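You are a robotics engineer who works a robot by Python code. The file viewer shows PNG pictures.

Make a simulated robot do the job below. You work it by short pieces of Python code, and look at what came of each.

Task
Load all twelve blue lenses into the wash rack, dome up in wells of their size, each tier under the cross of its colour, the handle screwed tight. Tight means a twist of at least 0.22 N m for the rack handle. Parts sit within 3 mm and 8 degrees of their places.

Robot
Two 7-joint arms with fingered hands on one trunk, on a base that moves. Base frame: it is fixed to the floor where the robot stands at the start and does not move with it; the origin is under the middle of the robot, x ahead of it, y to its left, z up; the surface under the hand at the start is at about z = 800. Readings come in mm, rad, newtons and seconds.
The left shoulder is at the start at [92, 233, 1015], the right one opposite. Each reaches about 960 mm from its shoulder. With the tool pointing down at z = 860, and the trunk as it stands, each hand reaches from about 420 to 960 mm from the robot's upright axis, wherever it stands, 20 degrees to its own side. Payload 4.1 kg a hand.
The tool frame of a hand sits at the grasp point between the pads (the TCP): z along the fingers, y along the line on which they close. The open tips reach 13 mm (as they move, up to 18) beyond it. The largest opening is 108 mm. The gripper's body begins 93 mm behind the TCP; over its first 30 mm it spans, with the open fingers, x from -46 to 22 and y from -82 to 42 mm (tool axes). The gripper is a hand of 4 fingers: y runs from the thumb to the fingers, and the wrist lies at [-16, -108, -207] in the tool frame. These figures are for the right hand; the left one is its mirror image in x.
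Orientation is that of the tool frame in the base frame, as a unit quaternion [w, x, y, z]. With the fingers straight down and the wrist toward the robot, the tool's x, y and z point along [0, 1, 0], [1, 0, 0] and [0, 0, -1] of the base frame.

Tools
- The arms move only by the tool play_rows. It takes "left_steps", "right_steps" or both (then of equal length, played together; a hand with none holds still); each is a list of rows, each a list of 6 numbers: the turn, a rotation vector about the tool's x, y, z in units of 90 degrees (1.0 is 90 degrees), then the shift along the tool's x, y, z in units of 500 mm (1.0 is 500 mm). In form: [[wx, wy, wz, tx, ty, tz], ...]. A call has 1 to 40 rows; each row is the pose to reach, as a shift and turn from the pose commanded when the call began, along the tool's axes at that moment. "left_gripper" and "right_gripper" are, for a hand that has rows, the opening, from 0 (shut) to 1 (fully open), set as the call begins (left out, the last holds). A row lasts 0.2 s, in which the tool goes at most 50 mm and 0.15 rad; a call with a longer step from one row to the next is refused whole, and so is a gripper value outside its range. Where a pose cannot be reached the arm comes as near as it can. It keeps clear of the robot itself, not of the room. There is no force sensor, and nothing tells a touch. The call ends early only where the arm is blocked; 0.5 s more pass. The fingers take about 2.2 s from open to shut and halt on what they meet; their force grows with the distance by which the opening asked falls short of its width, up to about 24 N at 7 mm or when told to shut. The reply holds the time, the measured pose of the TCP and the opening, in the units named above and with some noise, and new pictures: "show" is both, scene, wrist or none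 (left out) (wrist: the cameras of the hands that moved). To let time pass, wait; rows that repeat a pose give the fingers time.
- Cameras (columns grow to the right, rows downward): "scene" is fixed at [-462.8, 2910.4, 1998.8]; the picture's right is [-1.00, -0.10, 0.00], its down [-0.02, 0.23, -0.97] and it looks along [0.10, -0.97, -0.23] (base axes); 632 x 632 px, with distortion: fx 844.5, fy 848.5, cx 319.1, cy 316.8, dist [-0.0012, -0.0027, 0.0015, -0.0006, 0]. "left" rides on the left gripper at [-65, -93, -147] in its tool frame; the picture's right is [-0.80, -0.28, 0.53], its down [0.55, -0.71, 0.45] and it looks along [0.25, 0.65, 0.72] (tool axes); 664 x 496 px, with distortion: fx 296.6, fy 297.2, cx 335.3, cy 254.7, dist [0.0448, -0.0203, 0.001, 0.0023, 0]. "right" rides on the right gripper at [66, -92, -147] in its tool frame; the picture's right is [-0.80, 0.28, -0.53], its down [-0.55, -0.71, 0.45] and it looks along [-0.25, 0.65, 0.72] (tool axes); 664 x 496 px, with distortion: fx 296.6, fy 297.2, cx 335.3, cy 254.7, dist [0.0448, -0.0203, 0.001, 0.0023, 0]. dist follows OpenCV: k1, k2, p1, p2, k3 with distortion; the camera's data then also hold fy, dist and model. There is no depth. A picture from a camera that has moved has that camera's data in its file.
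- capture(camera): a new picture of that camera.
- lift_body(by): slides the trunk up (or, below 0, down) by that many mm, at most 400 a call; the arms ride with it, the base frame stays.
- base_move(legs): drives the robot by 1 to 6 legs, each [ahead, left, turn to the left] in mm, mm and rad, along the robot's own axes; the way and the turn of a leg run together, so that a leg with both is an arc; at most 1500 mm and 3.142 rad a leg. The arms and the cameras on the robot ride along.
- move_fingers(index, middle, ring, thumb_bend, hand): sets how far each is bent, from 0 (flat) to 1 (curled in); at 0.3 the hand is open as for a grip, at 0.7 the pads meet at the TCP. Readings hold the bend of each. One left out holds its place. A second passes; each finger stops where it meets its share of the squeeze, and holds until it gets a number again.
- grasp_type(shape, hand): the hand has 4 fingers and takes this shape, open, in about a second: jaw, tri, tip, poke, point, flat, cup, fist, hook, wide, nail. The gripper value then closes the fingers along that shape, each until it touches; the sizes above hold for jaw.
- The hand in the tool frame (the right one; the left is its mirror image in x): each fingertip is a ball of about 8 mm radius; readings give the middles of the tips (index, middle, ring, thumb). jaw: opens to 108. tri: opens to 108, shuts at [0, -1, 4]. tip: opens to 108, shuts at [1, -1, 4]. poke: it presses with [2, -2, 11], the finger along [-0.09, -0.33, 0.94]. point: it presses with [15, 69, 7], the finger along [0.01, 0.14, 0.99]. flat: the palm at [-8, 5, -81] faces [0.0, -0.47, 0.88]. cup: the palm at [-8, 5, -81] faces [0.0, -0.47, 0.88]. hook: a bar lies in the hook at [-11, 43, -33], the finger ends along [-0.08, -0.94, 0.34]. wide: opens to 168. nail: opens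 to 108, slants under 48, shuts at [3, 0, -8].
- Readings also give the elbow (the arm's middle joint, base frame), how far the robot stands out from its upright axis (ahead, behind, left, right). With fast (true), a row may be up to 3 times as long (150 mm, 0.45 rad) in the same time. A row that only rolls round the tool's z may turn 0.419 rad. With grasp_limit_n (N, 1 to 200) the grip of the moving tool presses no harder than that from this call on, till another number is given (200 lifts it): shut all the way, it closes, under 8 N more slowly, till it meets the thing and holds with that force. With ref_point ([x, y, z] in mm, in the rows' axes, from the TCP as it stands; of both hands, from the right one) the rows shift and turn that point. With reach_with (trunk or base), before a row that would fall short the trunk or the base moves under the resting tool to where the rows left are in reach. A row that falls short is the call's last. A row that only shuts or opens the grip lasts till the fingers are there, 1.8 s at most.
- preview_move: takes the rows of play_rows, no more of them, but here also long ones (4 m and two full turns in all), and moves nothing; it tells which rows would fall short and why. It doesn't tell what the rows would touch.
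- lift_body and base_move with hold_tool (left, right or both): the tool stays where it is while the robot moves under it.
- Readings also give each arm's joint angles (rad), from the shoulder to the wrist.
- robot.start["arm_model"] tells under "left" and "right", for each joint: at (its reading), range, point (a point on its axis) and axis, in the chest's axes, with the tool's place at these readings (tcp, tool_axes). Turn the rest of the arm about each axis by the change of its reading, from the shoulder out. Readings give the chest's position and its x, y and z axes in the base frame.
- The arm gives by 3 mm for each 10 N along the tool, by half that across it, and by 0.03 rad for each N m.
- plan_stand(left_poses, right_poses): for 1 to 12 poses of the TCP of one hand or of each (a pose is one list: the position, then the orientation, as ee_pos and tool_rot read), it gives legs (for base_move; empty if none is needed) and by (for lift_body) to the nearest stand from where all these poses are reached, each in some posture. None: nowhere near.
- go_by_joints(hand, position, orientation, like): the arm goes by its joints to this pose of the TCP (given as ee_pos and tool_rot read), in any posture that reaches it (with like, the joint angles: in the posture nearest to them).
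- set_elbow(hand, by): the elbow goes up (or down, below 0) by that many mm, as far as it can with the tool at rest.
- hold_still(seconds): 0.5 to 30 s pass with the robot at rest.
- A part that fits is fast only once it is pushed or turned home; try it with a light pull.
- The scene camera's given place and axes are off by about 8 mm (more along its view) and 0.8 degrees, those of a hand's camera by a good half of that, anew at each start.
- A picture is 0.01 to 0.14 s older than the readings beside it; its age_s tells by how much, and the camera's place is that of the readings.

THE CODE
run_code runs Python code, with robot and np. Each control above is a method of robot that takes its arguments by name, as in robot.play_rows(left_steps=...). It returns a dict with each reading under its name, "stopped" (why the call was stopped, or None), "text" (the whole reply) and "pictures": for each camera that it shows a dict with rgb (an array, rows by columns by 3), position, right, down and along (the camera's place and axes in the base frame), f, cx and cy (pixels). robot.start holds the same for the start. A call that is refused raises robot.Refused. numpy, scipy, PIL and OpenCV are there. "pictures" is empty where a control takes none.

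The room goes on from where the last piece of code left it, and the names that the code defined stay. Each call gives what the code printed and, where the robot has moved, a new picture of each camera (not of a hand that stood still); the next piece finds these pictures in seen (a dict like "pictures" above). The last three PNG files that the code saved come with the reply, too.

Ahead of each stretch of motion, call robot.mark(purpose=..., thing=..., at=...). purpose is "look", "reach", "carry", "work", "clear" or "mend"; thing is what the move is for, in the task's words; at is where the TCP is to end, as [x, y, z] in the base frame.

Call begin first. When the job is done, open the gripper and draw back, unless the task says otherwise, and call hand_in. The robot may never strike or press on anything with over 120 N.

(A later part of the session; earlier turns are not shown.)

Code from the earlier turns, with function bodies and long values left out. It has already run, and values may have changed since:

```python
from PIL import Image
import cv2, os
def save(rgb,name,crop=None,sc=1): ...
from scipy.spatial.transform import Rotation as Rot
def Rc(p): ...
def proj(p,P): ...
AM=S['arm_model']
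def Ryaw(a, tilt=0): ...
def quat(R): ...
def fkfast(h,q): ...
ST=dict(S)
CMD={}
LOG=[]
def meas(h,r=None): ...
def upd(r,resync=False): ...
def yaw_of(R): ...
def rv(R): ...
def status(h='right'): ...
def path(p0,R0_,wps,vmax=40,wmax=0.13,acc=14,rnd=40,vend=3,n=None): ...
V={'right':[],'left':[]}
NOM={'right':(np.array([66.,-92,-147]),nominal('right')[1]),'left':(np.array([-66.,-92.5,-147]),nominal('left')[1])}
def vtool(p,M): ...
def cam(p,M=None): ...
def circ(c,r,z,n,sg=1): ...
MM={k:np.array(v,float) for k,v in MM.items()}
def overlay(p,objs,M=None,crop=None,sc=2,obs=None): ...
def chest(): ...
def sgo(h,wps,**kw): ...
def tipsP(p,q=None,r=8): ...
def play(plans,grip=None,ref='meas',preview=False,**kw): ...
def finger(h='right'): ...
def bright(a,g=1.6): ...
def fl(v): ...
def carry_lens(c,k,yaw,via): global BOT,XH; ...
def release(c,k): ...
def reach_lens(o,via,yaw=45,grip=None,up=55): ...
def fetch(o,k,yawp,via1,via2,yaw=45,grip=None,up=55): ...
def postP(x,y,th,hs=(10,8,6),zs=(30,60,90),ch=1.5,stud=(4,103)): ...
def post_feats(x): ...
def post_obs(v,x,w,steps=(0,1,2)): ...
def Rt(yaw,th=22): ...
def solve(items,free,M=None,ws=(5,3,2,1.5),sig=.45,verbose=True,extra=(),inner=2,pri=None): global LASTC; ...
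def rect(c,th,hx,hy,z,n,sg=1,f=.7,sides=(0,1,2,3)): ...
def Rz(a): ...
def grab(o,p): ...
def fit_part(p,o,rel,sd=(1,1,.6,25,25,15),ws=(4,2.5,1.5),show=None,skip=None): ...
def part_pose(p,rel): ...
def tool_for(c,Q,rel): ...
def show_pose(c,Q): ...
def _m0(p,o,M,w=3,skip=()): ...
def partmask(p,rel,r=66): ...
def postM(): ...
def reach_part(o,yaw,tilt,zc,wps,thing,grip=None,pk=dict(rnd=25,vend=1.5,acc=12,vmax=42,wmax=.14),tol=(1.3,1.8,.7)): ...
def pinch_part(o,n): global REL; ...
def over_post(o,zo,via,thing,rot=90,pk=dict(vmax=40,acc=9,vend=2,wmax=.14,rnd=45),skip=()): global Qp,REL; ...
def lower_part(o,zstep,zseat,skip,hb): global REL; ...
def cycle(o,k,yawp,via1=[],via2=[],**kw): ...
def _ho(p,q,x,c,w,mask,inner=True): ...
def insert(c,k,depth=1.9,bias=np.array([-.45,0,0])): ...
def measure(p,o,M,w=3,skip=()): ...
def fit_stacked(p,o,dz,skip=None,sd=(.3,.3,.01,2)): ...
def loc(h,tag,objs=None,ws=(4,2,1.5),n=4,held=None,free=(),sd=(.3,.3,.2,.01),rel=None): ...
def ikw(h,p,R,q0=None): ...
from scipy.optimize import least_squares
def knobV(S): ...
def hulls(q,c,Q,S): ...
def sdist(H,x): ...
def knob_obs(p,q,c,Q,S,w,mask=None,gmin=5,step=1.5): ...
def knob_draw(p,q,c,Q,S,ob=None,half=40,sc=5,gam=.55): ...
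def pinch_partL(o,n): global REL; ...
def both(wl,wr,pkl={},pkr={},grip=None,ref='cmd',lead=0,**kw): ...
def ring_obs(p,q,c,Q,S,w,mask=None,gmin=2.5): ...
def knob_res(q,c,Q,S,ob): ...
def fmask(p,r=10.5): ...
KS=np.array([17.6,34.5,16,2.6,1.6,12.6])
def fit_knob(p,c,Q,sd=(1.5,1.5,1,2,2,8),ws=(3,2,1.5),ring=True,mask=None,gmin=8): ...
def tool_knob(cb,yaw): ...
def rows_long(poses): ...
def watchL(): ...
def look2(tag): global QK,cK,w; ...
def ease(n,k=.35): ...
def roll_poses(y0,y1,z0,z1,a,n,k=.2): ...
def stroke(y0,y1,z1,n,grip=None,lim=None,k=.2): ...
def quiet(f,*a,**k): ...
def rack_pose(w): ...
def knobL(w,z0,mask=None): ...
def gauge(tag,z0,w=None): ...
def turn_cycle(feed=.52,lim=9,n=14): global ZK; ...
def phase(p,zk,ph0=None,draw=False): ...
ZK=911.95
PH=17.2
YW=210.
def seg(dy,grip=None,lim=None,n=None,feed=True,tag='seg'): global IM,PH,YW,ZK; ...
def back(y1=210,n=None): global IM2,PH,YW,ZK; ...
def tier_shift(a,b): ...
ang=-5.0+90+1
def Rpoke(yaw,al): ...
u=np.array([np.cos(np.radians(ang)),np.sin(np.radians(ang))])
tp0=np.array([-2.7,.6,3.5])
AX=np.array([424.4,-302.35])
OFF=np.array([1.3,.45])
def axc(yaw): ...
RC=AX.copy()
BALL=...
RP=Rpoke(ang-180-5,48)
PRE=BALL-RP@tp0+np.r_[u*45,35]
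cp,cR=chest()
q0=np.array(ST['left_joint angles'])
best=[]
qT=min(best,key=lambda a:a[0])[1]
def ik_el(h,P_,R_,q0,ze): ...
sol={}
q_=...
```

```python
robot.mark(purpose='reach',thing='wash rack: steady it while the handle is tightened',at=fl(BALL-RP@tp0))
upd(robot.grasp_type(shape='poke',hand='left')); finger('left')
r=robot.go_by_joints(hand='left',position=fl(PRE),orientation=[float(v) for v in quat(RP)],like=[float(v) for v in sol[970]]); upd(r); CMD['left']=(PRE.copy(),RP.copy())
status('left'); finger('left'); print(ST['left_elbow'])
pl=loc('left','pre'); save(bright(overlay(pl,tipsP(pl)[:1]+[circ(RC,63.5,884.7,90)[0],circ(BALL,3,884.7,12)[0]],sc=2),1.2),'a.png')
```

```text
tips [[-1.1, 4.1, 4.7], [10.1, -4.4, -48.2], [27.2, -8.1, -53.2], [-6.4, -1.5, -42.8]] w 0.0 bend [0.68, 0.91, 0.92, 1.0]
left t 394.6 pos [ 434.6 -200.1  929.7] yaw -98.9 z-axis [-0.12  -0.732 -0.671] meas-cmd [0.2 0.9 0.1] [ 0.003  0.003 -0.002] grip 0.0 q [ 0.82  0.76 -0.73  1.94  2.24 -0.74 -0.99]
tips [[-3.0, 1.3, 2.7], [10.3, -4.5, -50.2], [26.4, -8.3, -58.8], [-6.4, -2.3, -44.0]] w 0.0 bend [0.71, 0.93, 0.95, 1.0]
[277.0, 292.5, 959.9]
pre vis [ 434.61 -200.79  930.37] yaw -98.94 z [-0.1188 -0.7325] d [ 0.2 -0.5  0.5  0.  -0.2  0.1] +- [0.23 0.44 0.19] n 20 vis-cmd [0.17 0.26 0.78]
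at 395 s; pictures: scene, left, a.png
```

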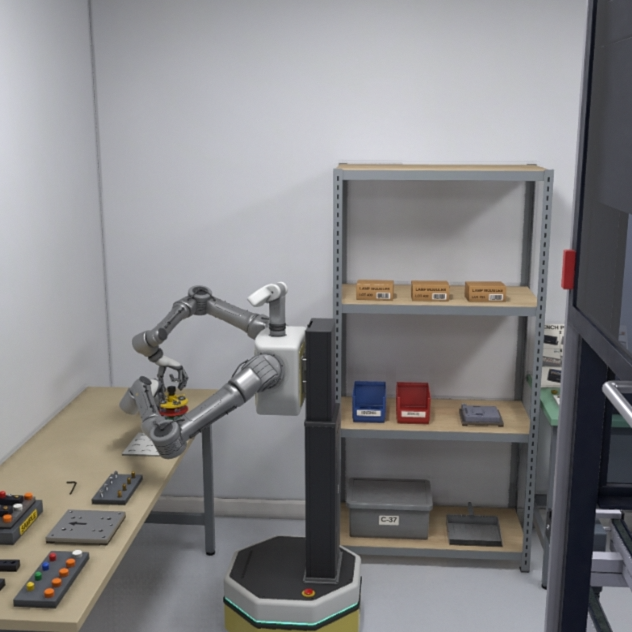

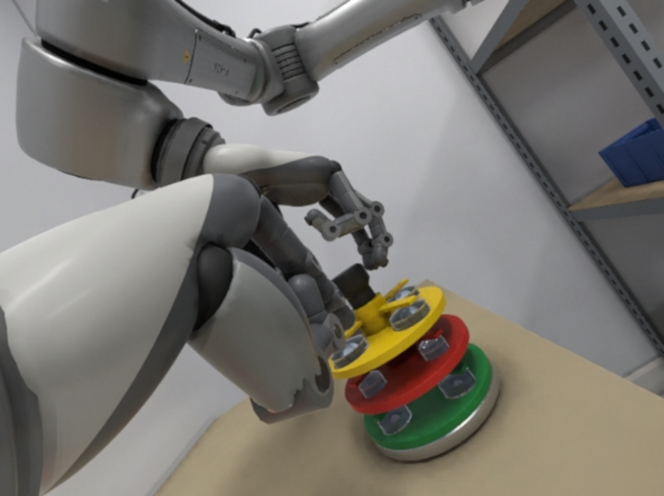

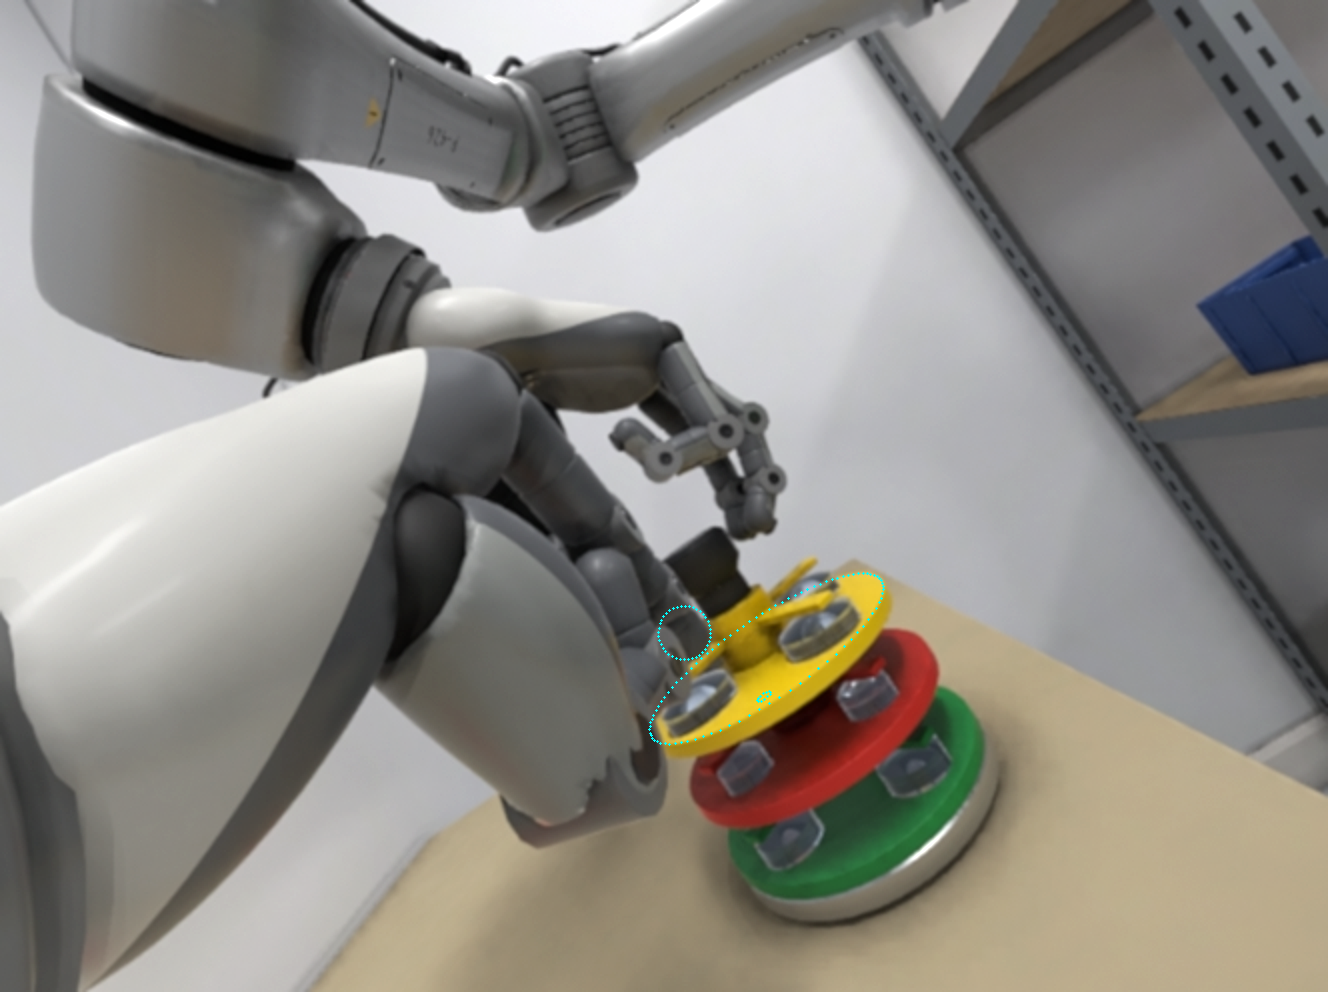

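```python
tp=np.array([-2.9,1.1,3.1]); TP=BALL-RP@tp
robot.mark(purpose='work',thing='wash rack: steady it with a fingertip',at=fl(TP-[0,0,3.5]))
sgo('left',[(TP+[0,0,14],RP),(TP+[0,0,-3.5],RP)],ref='vis',pk=dict(vmax=18,acc=6,vend=1,rnd=12))
status('left'); finger('left'); print(ST['left_elbow'])
pl=loc('left','press'); t,R=vtool(pl,MM); print('ball',np.round(t+R@pl['tips'][0],1),'want',np.round(BALL,1))
save(bright(overlay(pl,tipsP(pl)[:1]+[circ(RC,63.5,884.7,90)[0]],crop=(200,130,530,470),sc=4),1.2),'a.png')
```

```text
left t 396.7 pos [ 430.  -244.9  890.4] yaw -98.9 z-axis [-0.12  -0.735 -0.668] meas-cmd [-1.5  1.4  0.6] [ 0.001  0.006 -0.004] grip 0.0 q [ 0.82  0.66 -0.81  1.89  2.16 -0.69 -1.02]
tips [[-2.3, 2.4, 3.7], [10.3, -4.5, -50.2], [26.4, -8.3, -58.8], [-6.4, -2.3, -44.0]] w 0.0 bend [0.7, 0.93, 0.95, 1.0]
[286.8, 258.9, 933.2]
press vis [ 430.44 -244.89  891.66] yaw -98.94 z [-0.1193 -0.7345] d [ 0.3 -0.2  0.7 -0.1  0.1  0. ] +- [0.22 0.49 0.19] n 9 vis-cmd [-1.05  1.38  1.89]
ball [ 427.5 -248.8  891. ] want [ 428.2 -248.5  892.7]
at 397 s; pictures: scene, left, a.png
```

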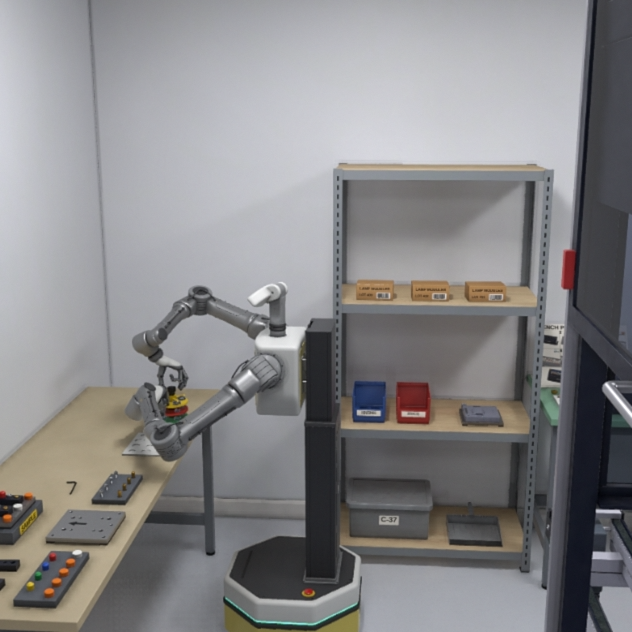

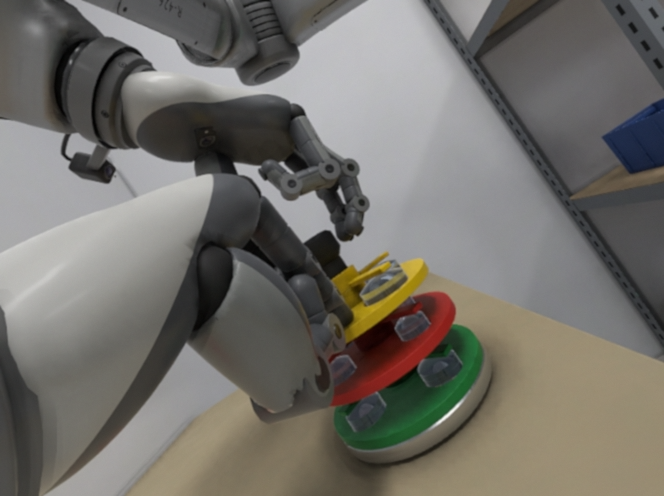

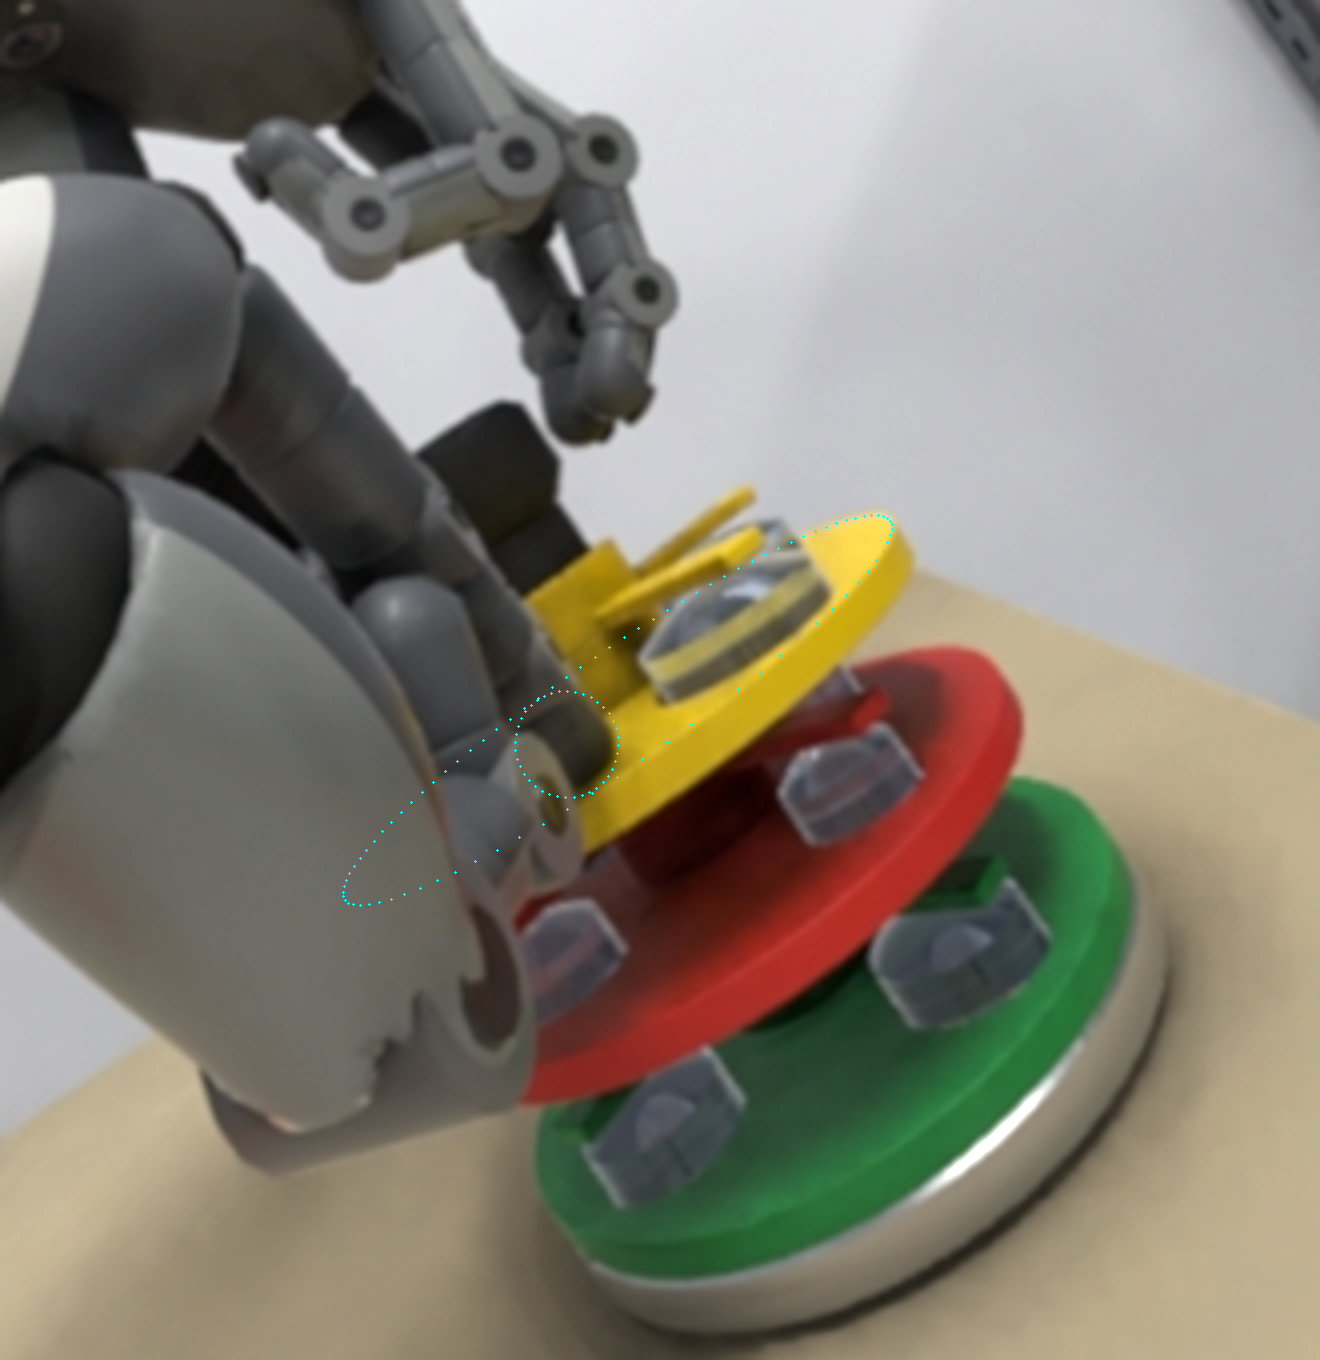

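```python
pc,Rc_=CMD['left']; play({'left':[(pc+[0,0,-1.1],Rc_),(pc+[0,0,-2.2],Rc_)]},ref='cmd'); status('left'); finger('left')
wl0=loc('left','press')
def lshift(a,b):
    out=[]
    for (u0,v0,u1,v1) in ((415,345,466,390),(344,388,390,434),(392,308,433,345)):
        A=a['rgb'][v0:v1,u0:u1].astype(np.float32).mean(2); W=np.eye(2,3,dtype=np.float32); W[:,2]=[u0,v0]
        try: _,W=cv2.findTransformECC(A,b['rgb'].astype(np.float32).mean(2),W,cv2.MOTION_TRANSLATION,(3,60,1e-5),None,1); out.append([round(float(v),1) for v in W[:,2]-[u0,v0]])
        except Exception as e: out.append(None)
    return out
def hand_yaw(n=12):
    ys=[]
    for i in range(n):
        q=robot.capture(camera='right'); q=q['pictures']['right'] if 'pictures' in q else q
        R2=Rot.from_matrix(Rc(q).T).as_matrix()@NOM['right'][1].T; ys.append((yaw_of(R2)-YW+180)%360-180)
    return np.mean(ys),np.std(ys)
TL=[]
def seg2(dy,grip=None,lim=None,n=None):
    global ZK,PH,YW,IM
    z=CMD['right'][0][2]; n=n or max(3,int(np.ceil(np.radians(dy)/.12))+1)
    stroke(YW,YW-dy,z-dy/360*1.25*.5,n,grip=grip,lim=lim); YW-=dy
    p=loc('right','tight'); t,R=vtool(p,MM); finger()
    x,f,IM=phase(p,ZK+.2,draw=True); lag=(x[2]-(PH-dy)+10)%30-10
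    w=watchL(); rr,m2=rack_pose(p); dyaw=(yaw_of(R)-YW+180)%360-180; hy=hand_yaw()
    print('>> yaw %.1f hand lag %.2f (%.2f+-%.2f) | phase %.1f knob lag %.1f (score %.1f) | rack %.2f'%(YW,dyaw,*hy,x[2],lag,f,rr[2]),np.round(rr[:2],1),lshift(wl0,w))
    PH=x[2]; TL.append((YW,dyaw,hy[0],lag,rr[2])); return lag,hy[0],rr[2]
print('rest',hand_yaw()); r0,_=rack_pose(V['right'][-1]); print(r0)
robot.mark(purpose='work',thing='rack handle: tighten it',at=fl(np.r_[AX,CMD['right'][0][2]]))
for i in range(2):
    lag,dyaw,ra=seg2(20,grip=0 if i==0 else None,lim=24 if i==0 else None)
    if lag>12 or dyaw>.9 or ra<r0[2]-3: break
save(IM,'a.png')
```

```text
left t 397.6 pos [ 430.3 -244.3  888.8] yaw -98.7 z-axis [-0.117 -0.736 -0.666] meas-cmd [-1.2  2.   1.2] [-0.001  0.006  0.001] grip 0.0 q [ 0.81  0.65 -0.81  1.88  2.16 -0.69 -1.02]
tips [[-1.2, 3.2, 4.6], [10.3, -4.5, -50.2], [26.4, -8.3, -58.8], [-6.4, -2.3, -44.0]] w 0.0 bend [0.7, 0.93, 0.95, 1.0]
press vis [ 430.39 -244.98  890.25] yaw -98.86 z [-0.1182 -0.7363] d [ 0.  -0.1  0.7 -0.1  0.2  0. ] +- [0.24 0.49 0.2 ] n 8 vis-cmd [-1.11  1.29  2.69]
rest (np.float64(-0.014866592222233521), np.float64(0.0))
[ 423.58963825 -303.18589143   -5.92296623   97.89825469]
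tight vis [ 422.89 -303.84  939.84] yaw -169.82 z [-0.0042 -0.0017] d [-0.2 -0.3  0.3 -0.  -0.  -0. ] +- [0.19 0.13 0.3 ] n 15 vis-cmd [-1.67 -0.9   0.69]
tips [[9.7, 18.3, 3.7], [-8.8, 20.1, 4.7], [-28.1, -6.9, -67.9], [-1.7, -24.9, 3.5]] w 25.0 bend [0.63, 0.61, 1.0, 0.56]
>> yaw 190.0 hand lag 0.18 (0.22+-0.00) | phase 16.5 knob lag 9.6 (score -6.8) | rack -6.77 [ 424.5 -302.2] [[1.2, 1.2], [0.8, 1.4], [0.8, 1.0]]
STOPPED: stopped in row 4 (right hand): the arm was blocked; the commanded pose is now the measured one
tight vis [ 423.72 -298.66  957.16] yaw 179.79 z [0.0081 0.0011] d [-0.7  1.9 -0.3  0.4  0.  -0. ] +- [0.18 0.16 0.28] n 19 vis-cmd [-0.38  1.94 -0.34]
tips [[9.6, 3.4, 3.2], [-9.5, -6.8, -2.7], [-27.4, -5.3, -71.4], [2.4, 3.5, -3.6]] w 2.0 bend [0.71, 0.75, 1.0, 0.68]
>> yaw 170.0 hand lag 9.79 (9.75+-0.00) | phase 26.5 knob lag -0.0 (score -16.4) | rack -5.59 [ 424.5 -302.5] [[-0.4, 0.9], [0.6, -0.6], [0.6, 0.7]]
at 401 s; pictures: scene, right, a.png
```

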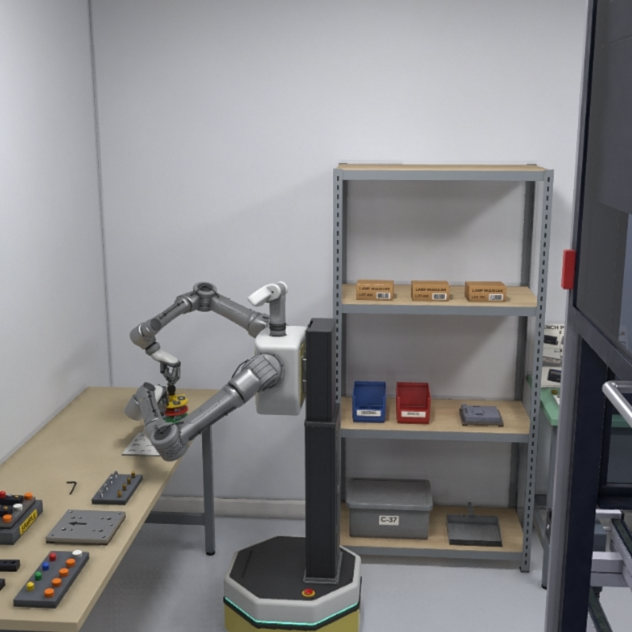

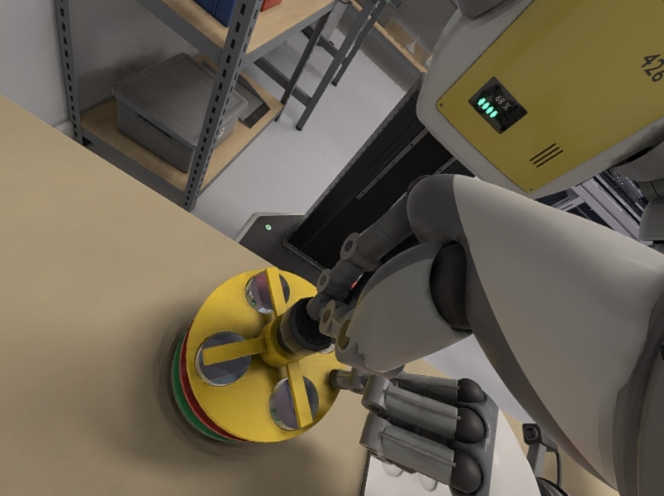

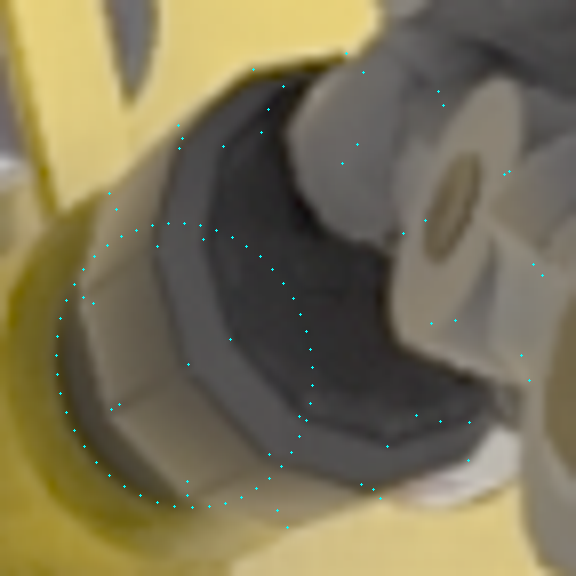

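```python
print(LOG[-1]['text']); print(LOG[-2]['text'][:900])
wa,wb=V['left'][-2],V['left'][-1]
save(np.hstack([bright(cv2.resize(v['rgb'][90:470,230:500],None,fx=1.85,fy=1.85,interpolation=cv2.INTER_CUBIC),1.3) for v in (wl0,wa,wb)]),'a.png')
pa_,pb_=V['right'][-2],V['right'][-1]
save(np.hstack([bright(cv2.resize(v['rgb'][240:496,160:510],None,fx=2.1,fy=2.1,interpolation=cv2.INTER_CUBIC),1.3) for v in (pa_,pb_)]),'b.png')
```

```text
time_s: 401.4
left_ee_pos: [432.0, -242.9, 891.3]
left_tool_rot: [0.406, 0.911, -0.071, -0.034]
left_grip_width: 0.0
left_shape: poke
left_bend: [0.7, 0.93, 0.95, 1.0]
left_fingertips: [[-3.1, 3.7, 4.2], [10.3, -4.5, -50.2], [26.4, -8.3, -58.8], [-6.4, -2.3, -44.0]]
left_joint angles: [0.813, 0.658, -0.806, 1.881, 2.159, -0.693, -1.019]
left_elbow: [281.7, 257.3, 933.2]
right_ee_pos: [424.1, -300.6, 957.5]
right_tool_rot: [0.003, -0.706, 0.708, -0.003]
right_grip_width: 2.0
right_shape: tri
right_bend: [0.71, 0.75, 1.0, 0.68]
right_fingertips: [[9.6, 3.4, 3.2], [-9.5, -6.8, -2.7], [-27.4, -5.3, -71.4], [2.4, 3.5, -3.6]]
right_joint angles: [1.791, 0.885, -1.607, 1.782, 2.459, -1.6, -2.019]
right_elbow: [329.7, -545.4, 1269.5]
right joints allow a turn about the tool's z of: [1.92, -1.571]
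trunk travel left (down, up): [-628.0, 312.0]
robot x, y, heading: [-87.3, -154.0, -0.009]
stands out: [680.0, 289.0, 493.0, 461.0]
chest position: [-83.4, -153.0, 1119.5]
chest axes: [[1.0, -0.0084, -0.0039], [0.0084, 1.0, -0.0007], [0.0039, 0.0007, 1.0]]
stopped in row 4 (right hand): the arm was blocked; the commanded pose is now the measured one
time_s: 399.9
left_ee_pos: [431.0, -244.4, 890.3]
left_tool_rot: [0.407, 0.91, -0.07, -0.032]
left_grip_width: 0.0
left_shape: poke
left_bend: [0.71, 0.93, 0.95, 1.0]
left_fingertips: [[-2.1, 2.2, 4.3], [10.3, -4.5, -50.2], [26.4, -8.3, -58.8], [-6.4, -2.3, -44.0]]
left_joint angles: [0.813, 0.653, -0.808, 1.88, 2.161, -0.691, -1.023]
left_elbow: [283.0, 256.2, 934.6]
right_ee_pos: [422.6, -304.2, 939.2]
right_tool_rot: [0.002, 0.767, -0.642, -0.001]
right_grip_width: 25.0
right_shape: tri
right_bend: [0.63, 0.61, 1.0, 0.56]
right_fingertips: [[9.7, 18.3, 3.7], [-8.8, 20.1, 4.7], [-28.1, -6.9, -67.9], [-1.7, -24.9, 3.5]]
right_joint angles: [1.773, 0.843, -1.614, 1.789, 2.402, -1.658, -2.145]
right_elbow: [335.8, -532.9, 1257.0]
right joints allow a turn about the tool's z of: [2.269, -1.396]
trunk travel left (down, up): [-625.0, 315.0]
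robot x, y, heading: [-87.3, -154.0, -0.009]
stand
at 401 s; pictures: a.png, b.png
```

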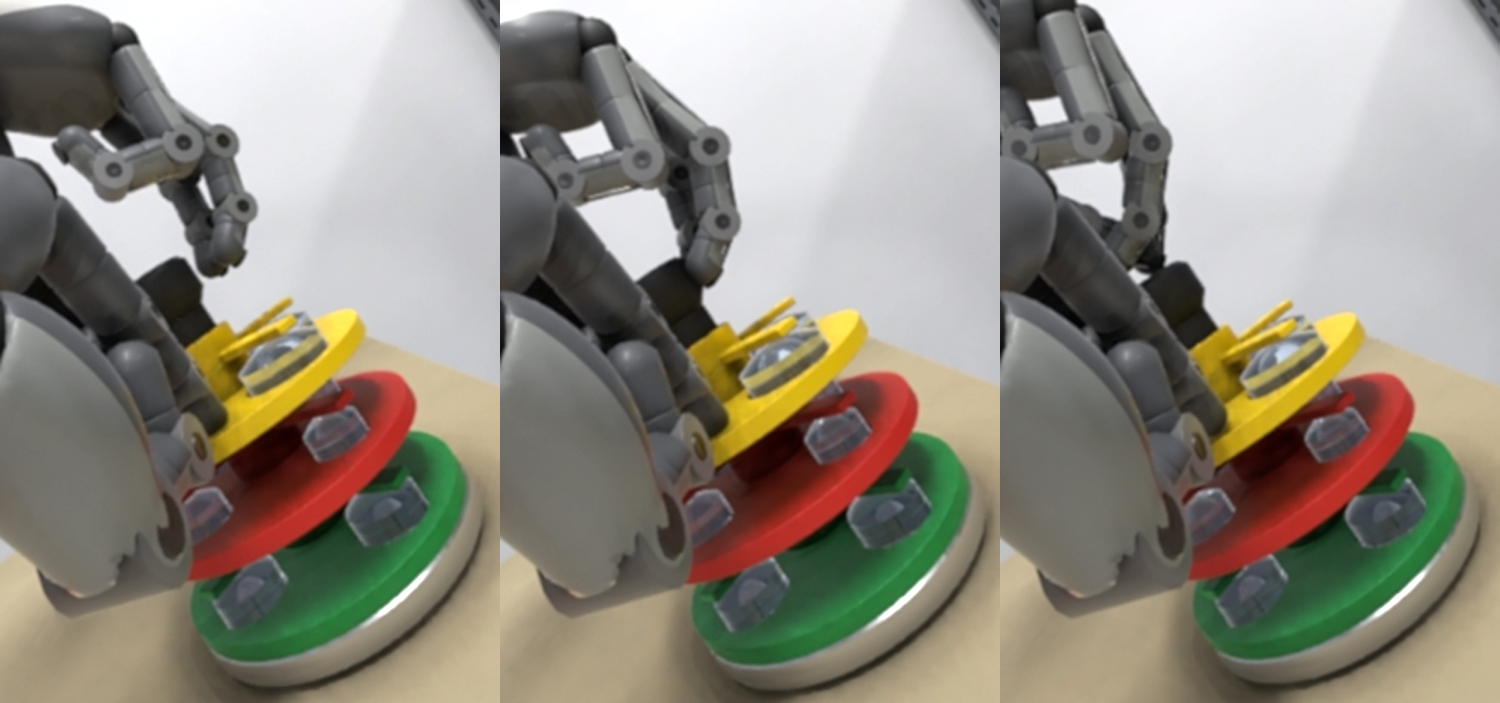

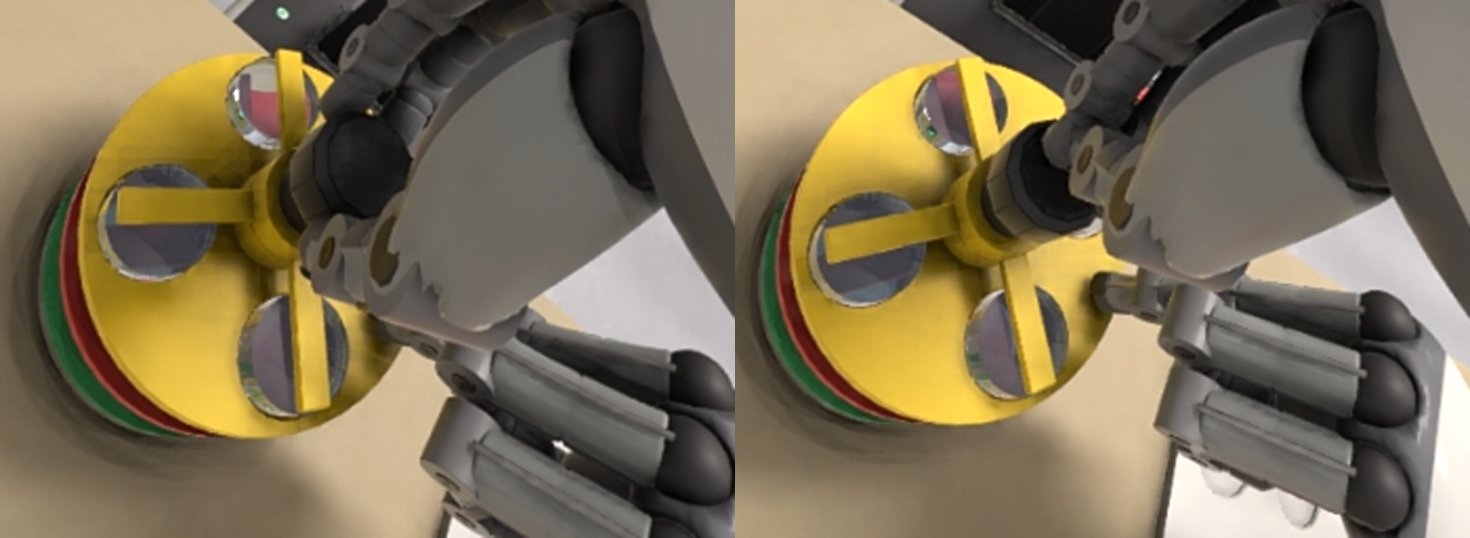

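```python
vv=[v for v in V['right'] if v['tag'].split('_')[0] in('back','tight','seg')][-4:]; ims=[]
for v in vv:
    x,f,im=phase(v,ZK+.2,draw=True); t,R=vtool(v,MM); print(v['tag'],round(yaw_of(R),1),np.round(x,2),round(f,2),v['tips'][[0,1,3]].tolist())
    q=cam(v); u0=proj(q,np.array([[*AX,ZK+22]]))[0]; cr=(int(u0[0])-38,int(u0[1])-38,int(u0[0])+38,int(u0[1])+38)
    g=np.array(Image.fromarray((255*np.clip(v['rgb']/110.,0,1)**.7).astype(np.uint8)).crop(cr).resize((684,684),Image.BICUBIC))
    H=knobV(KS)[0]@Rz(x[2]).T+[x[0],x[1],ZK+.2]
    for uu in proj(q,H): cv2.circle(g,tuple(int(round(a)) for a in (uu+.5-cr[:2])*9-.5),2,(0,255,255),-1)
    ims.append(g)
save(np.vstack([np.hstack(ims[:2]),np.hstack(ims[2:])]),'a.png')
```

```text
seg_150 125.3 [ 423.33 -303.08   26.77] -7.84 [[10.5, 18.0, 4.4], [-9.2, 21.0, 3.8], [-1.0, -24.0, 3.7]]
back_151 -150.0 [ 423.2  -302.68   26.77] -12.28 [[10.2, 32.6, 4.6], [-9.2, 33.3, 4.0], [-3.4, -34.2, 2.1]]
tight_152 -169.8 [ 424.65 -302.     16.51] -6.84 [[9.7, 18.3, 3.7], [-8.8, 20.1, 4.7], [-1.7, -24.9, 3.5]]
tight_153 179.8 [ 424.43 -302.3    26.48] -16.44 [[9.6, 3.4, 3.2], [-9.5, -6.8, -2.7], [2.4, 3.5, -3.6]]
at 401 s; pictures: a.png
```

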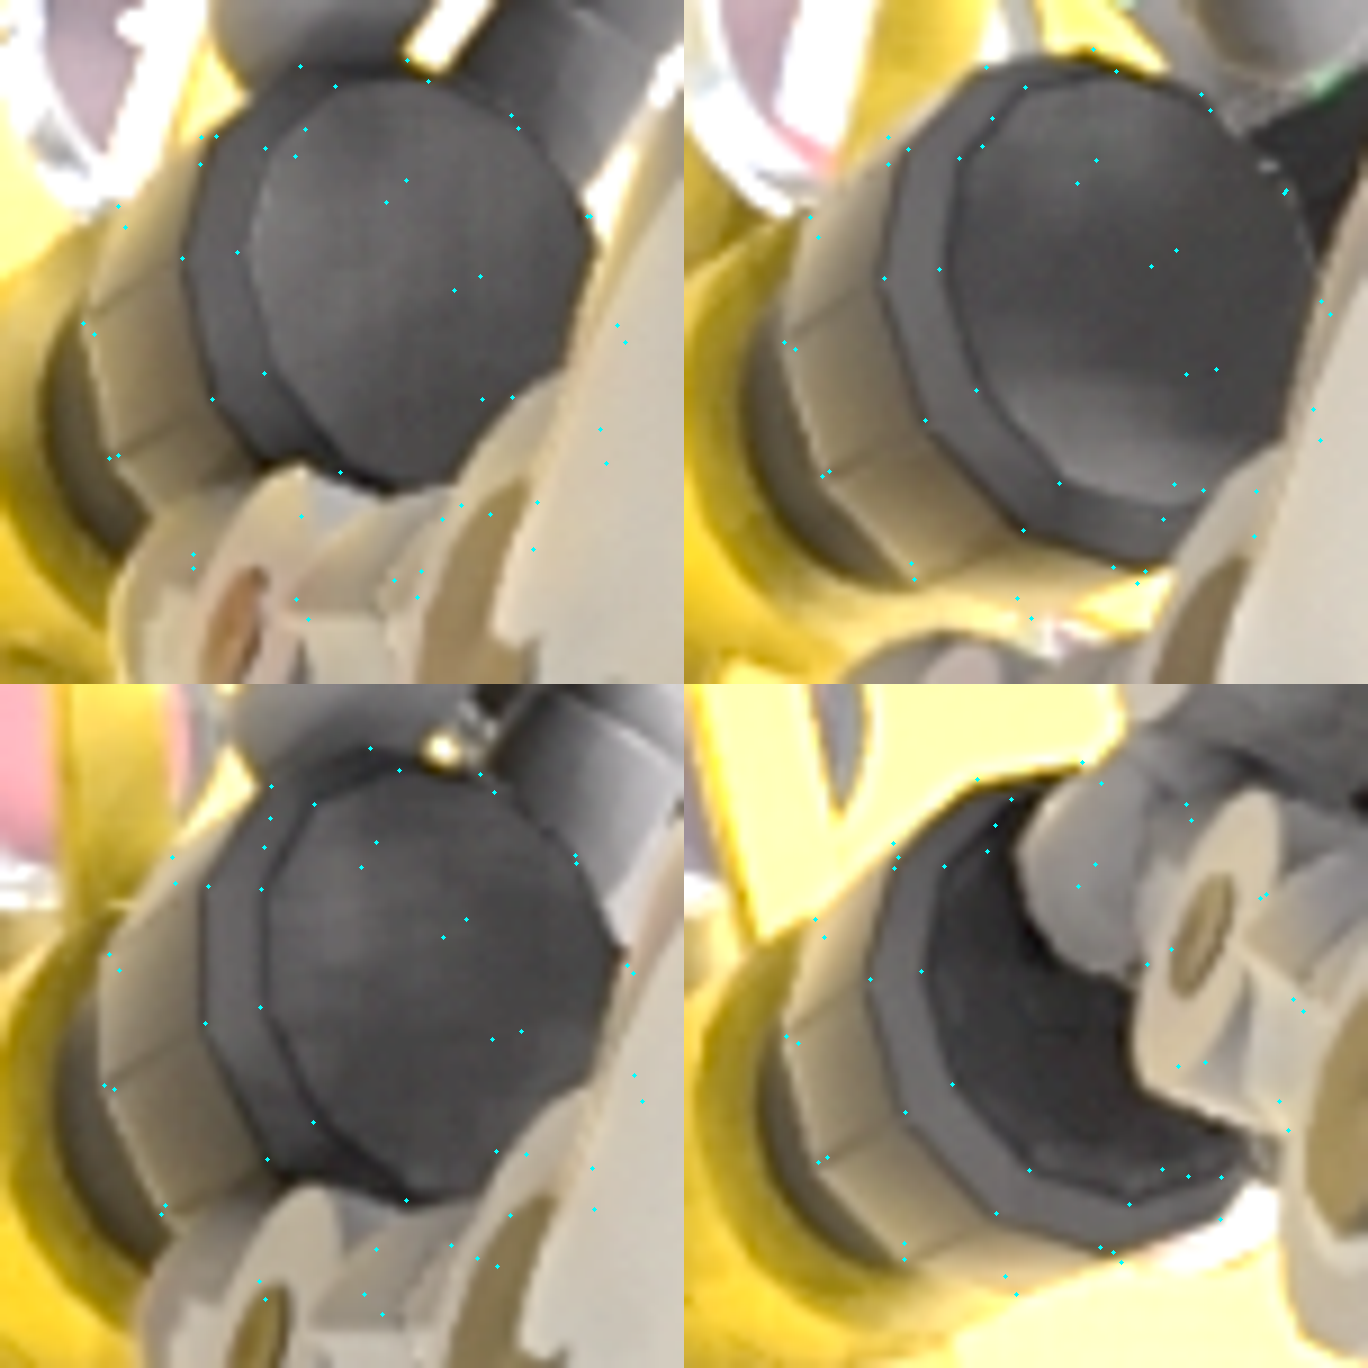

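```python
print(robot.preview_move(left_steps=[[0.]*6],right_steps=[[0.]*6])['text'])
for h in ('left','right'):
    P_,R_=meas(h); print(h,'meas tip',np.round(P_+R_@np.array(ST[h+'_fingertips'][0]),1),'my cmd tip',np.round(CMD[h][0]+CMD[h][1]@np.array(ST[h+'_fingertips'][0]),1))
pl=loc('left','check'); t,R=vtool(pl,MM); print('ball',np.round(t+R@pl['tips'][0],1))
save(bright(overlay(pl,tipsP(pl)[:1]+[circ(RC,63.5,z_,90)[0] for z_ in (884.7,851.75,818.8)],crop=(250,200,510,470),sc=5),1.2),'a.png')
```

```text
every row is in reach
left fingertips at the last pose, as now bent (base frame): [[429.0, -248.0, 892.0], [448.0, -205.0, 923.0], [467.0, -199.0, 925.0], [432.0, -208.0, 919.0]]
right fingertips at the last pose, as now bent (base frame): [[422.0, -312.0, 952.0], [432.0, -292.0, 958.0], [430.0, -275.0, 1026.0], [422.0, -305.0, 959.0]]
left meas tip [ 428.1 -247.9  891.3] my cmd tip [ 427.6 -251.3  887.5]
right meas tip [ 420.7 -310.2  954.3] my cmd tip [ 420.7 -310.2  954.3]
check vis [ 430.2  -243.47  891.93] yaw -98.85 z [-0.1189 -0.7339] d [-1.2  0.   0.7 -0.1  0.2 -0.2] +- [0.24 0.49 0.19] n 9 vis-cmd [-1.29  2.81  4.37]
ball [ 426.3 -248.5  891.9]
at 401 s; pictures: scene, a.png
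```

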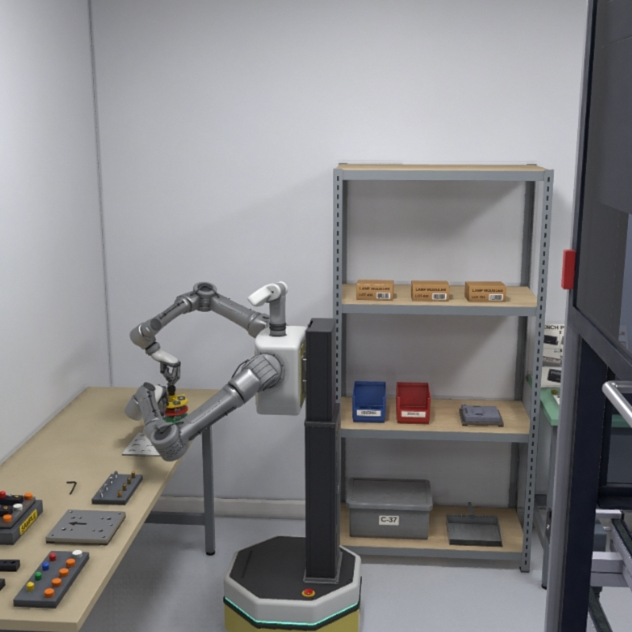

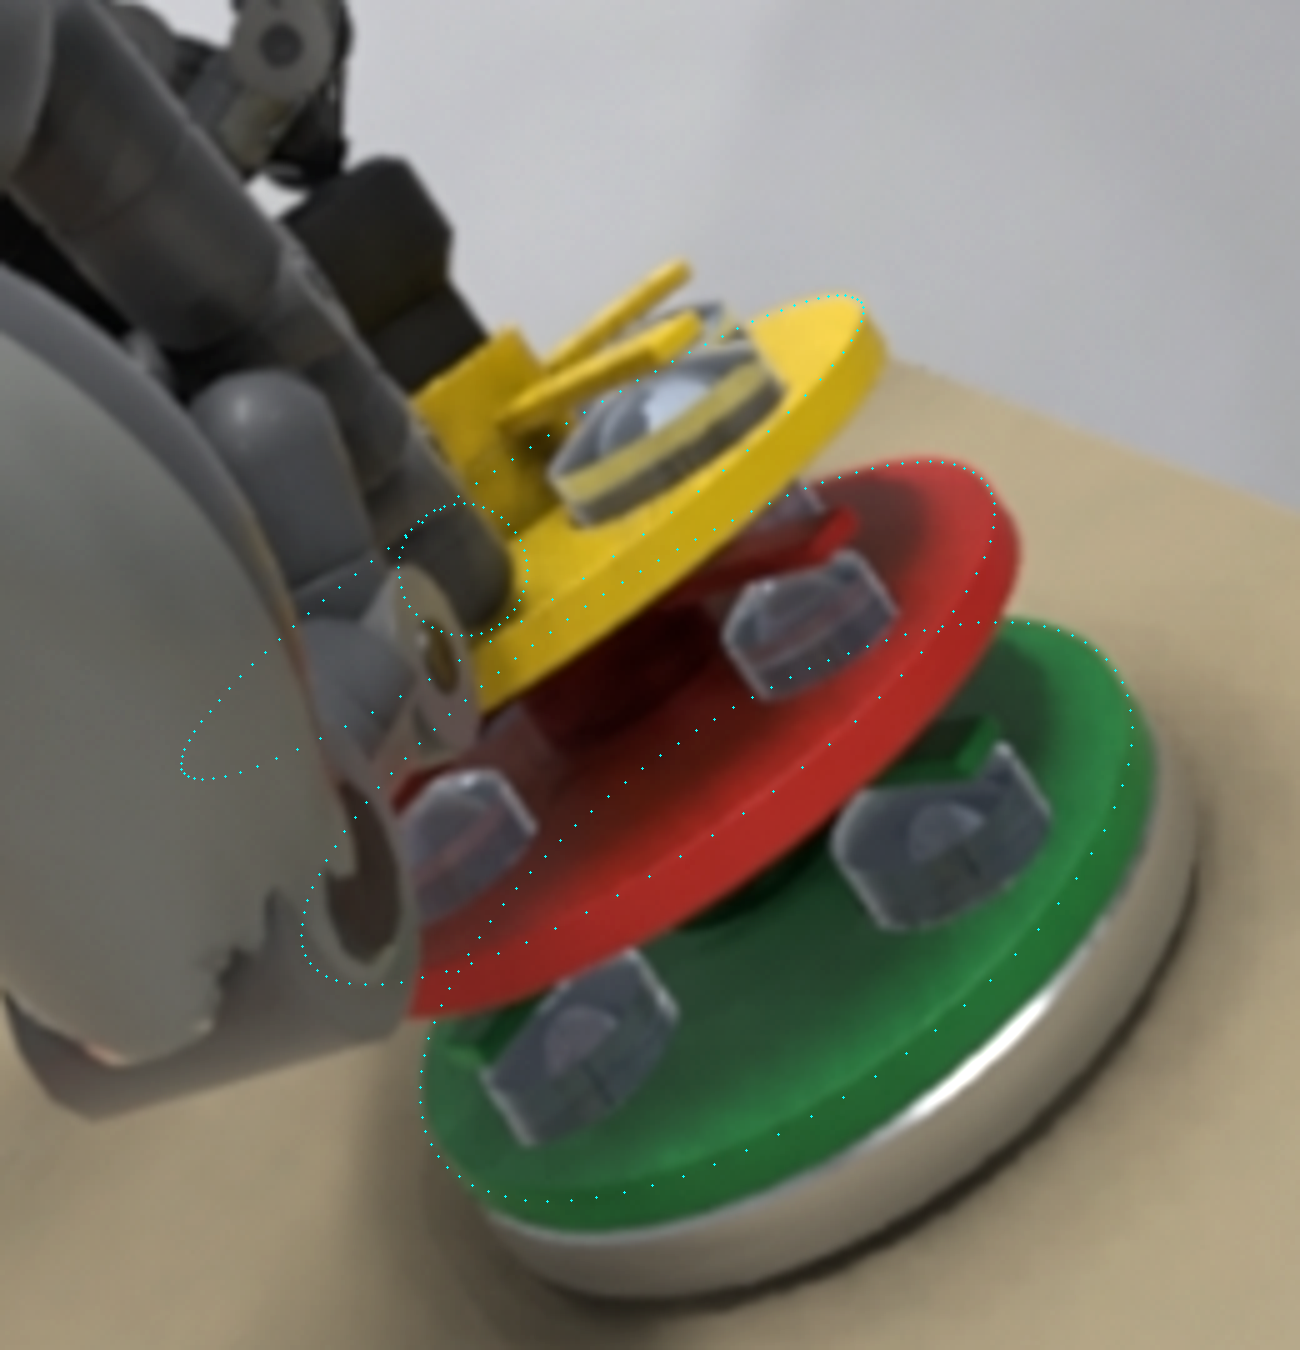

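```python
for h,d in (('left',[.9,-.1,.7]),('right',[1.3,-1.8,-2.3])): P_,R_=meas(h); CMD[h]=(P_+d,R_)
robot.mark(purpose='mend',thing='rack handle: grip it anew after the fingers slid off',at=fl([*AX,939.2]))
upd(robot.grasp_type(shape='tip',hand='right')); finger()
p=loc('right','open'); x,f,im=phase(p,ZK+.2,draw=True); print('knob',np.round(x,2),f)
KX=np.array([x[0],x[1]]); YW=round(x[2]+15+150,1); Rg=Ryaw(YW); AT=np.array([0.,-.8]); tg=np.r_[KX,939.0]-Rg@[AT[0],AT[1],0]
t,R=vtool(p,MM); pr_=path(t,R,[(tg+[0,0,12],Rg),(tg,Rg)],vmax=6,acc=3,vend=1,wmax=.07,rnd=6); print(len(pr_),YW)
pc,Rc_=CMD['left']; N=len(pr_)
rows_l=[(pc+np.array([-.6,-1.8,-5.3])*s,Rc_) for s in ease(N)]
# the right rows are planned from the pose seen, the left from the pose commanded
tl,Rl=vtool(V['left'][-1],MM); rows_l=[(tl+(P_-pc),Rl) for P_,_ in rows_l]
assert play({'right':pr_,'left':rows_l},None,'vis',True).startswith('every')
play({'right':pr_,'left':rows_l},{'right':.47},ref='vis'); finger(); finger('left'); status('left')
p=loc('right','pregrip'); t,R=vtool(p,MM); x,f,im=phase(p,ZK+.2,draw=True); PH=x[2]; print('knob',np.round(x,2),f,'in hand',np.round(R.T@(np.r_[x[:2],935.5]-t),2))
wl0=loc('left','press'); r0,_=rack_pose(p); print(r0); save(im,'a.png')
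```

```text
tips [[1.2, 57.8, 4.1], [-10.3, -6.1, -47.2], [-27.5, -8.5, -60.9], [-7.0, -57.2, 3.8]] w 103.8 bend [0.32, 0.92, 0.96, 0.31]
open vis [ 425.36 -301.09  955.04] yaw 179.83 z [0.0082 0.001 ] d [-0.9  0.9  0.4  0.1  0.3 -0. ] +- [0.36 0.24 0.42] n 10 vis-cmd [-0.04  1.31 -0.16]
knob [ 426.17 -303.35   26.44] -16.58319889321569
7 191.4
tips [[-0.1, 28.0, 3.9], [-9.5, -4.2, -51.0], [-26.7, -7.4, -60.6], [-2.0, -30.5, 2.3]] w 46.6 bend [0.55, 0.93, 0.95, 0.52]
tips [[-1.6, 1.9, 4.6], [10.3, -4.5, -50.2], [26.4, -8.3, -58.8], [-5.7, -3.6, -44.0]] w 0.0 bend [0.7, 0.93, 0.95, 1.0]
left t 404.2 pos [ 431.3 -243.7  890.4] yaw -99.0 z-axis [-0.119 -0.736 -0.667] meas-cmd [-1.   1.1  3.7] [-0.003 -0.002 -0.001] grip 0.0 q [ 0.81  0.65 -0.81  1.88  2.15 -0.7  -1.03]
pregrip vis [ 424.33 -301.36  939.79] yaw -168.69 z [0.0001 0.0037] d [-1.3  1.8  0.3  0.2  0.2  0. ] +- [0.24 0.16 0.28] n 19 vis-cmd [-1.1   3.48  0.63]
knob [ 425.44 -302.63   26.77] -12.271661590915986 in hand [ 1.48 -0.84  4.29]
press vis [ 430.11 -244.31  890.92] yaw -98.99 z [-0.1181 -0.7357] d [-1.2  0.1  0.4 -0.1  0.1 -0.2] +- [0.25 0.49 0.19] n 9 vis-cmd [-2.18  0.49  4.22]
[ 425.57102897 -302.76791542   -5.55336079   97.90126443]
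at 404 s; pictures: scene, right, a.png
```

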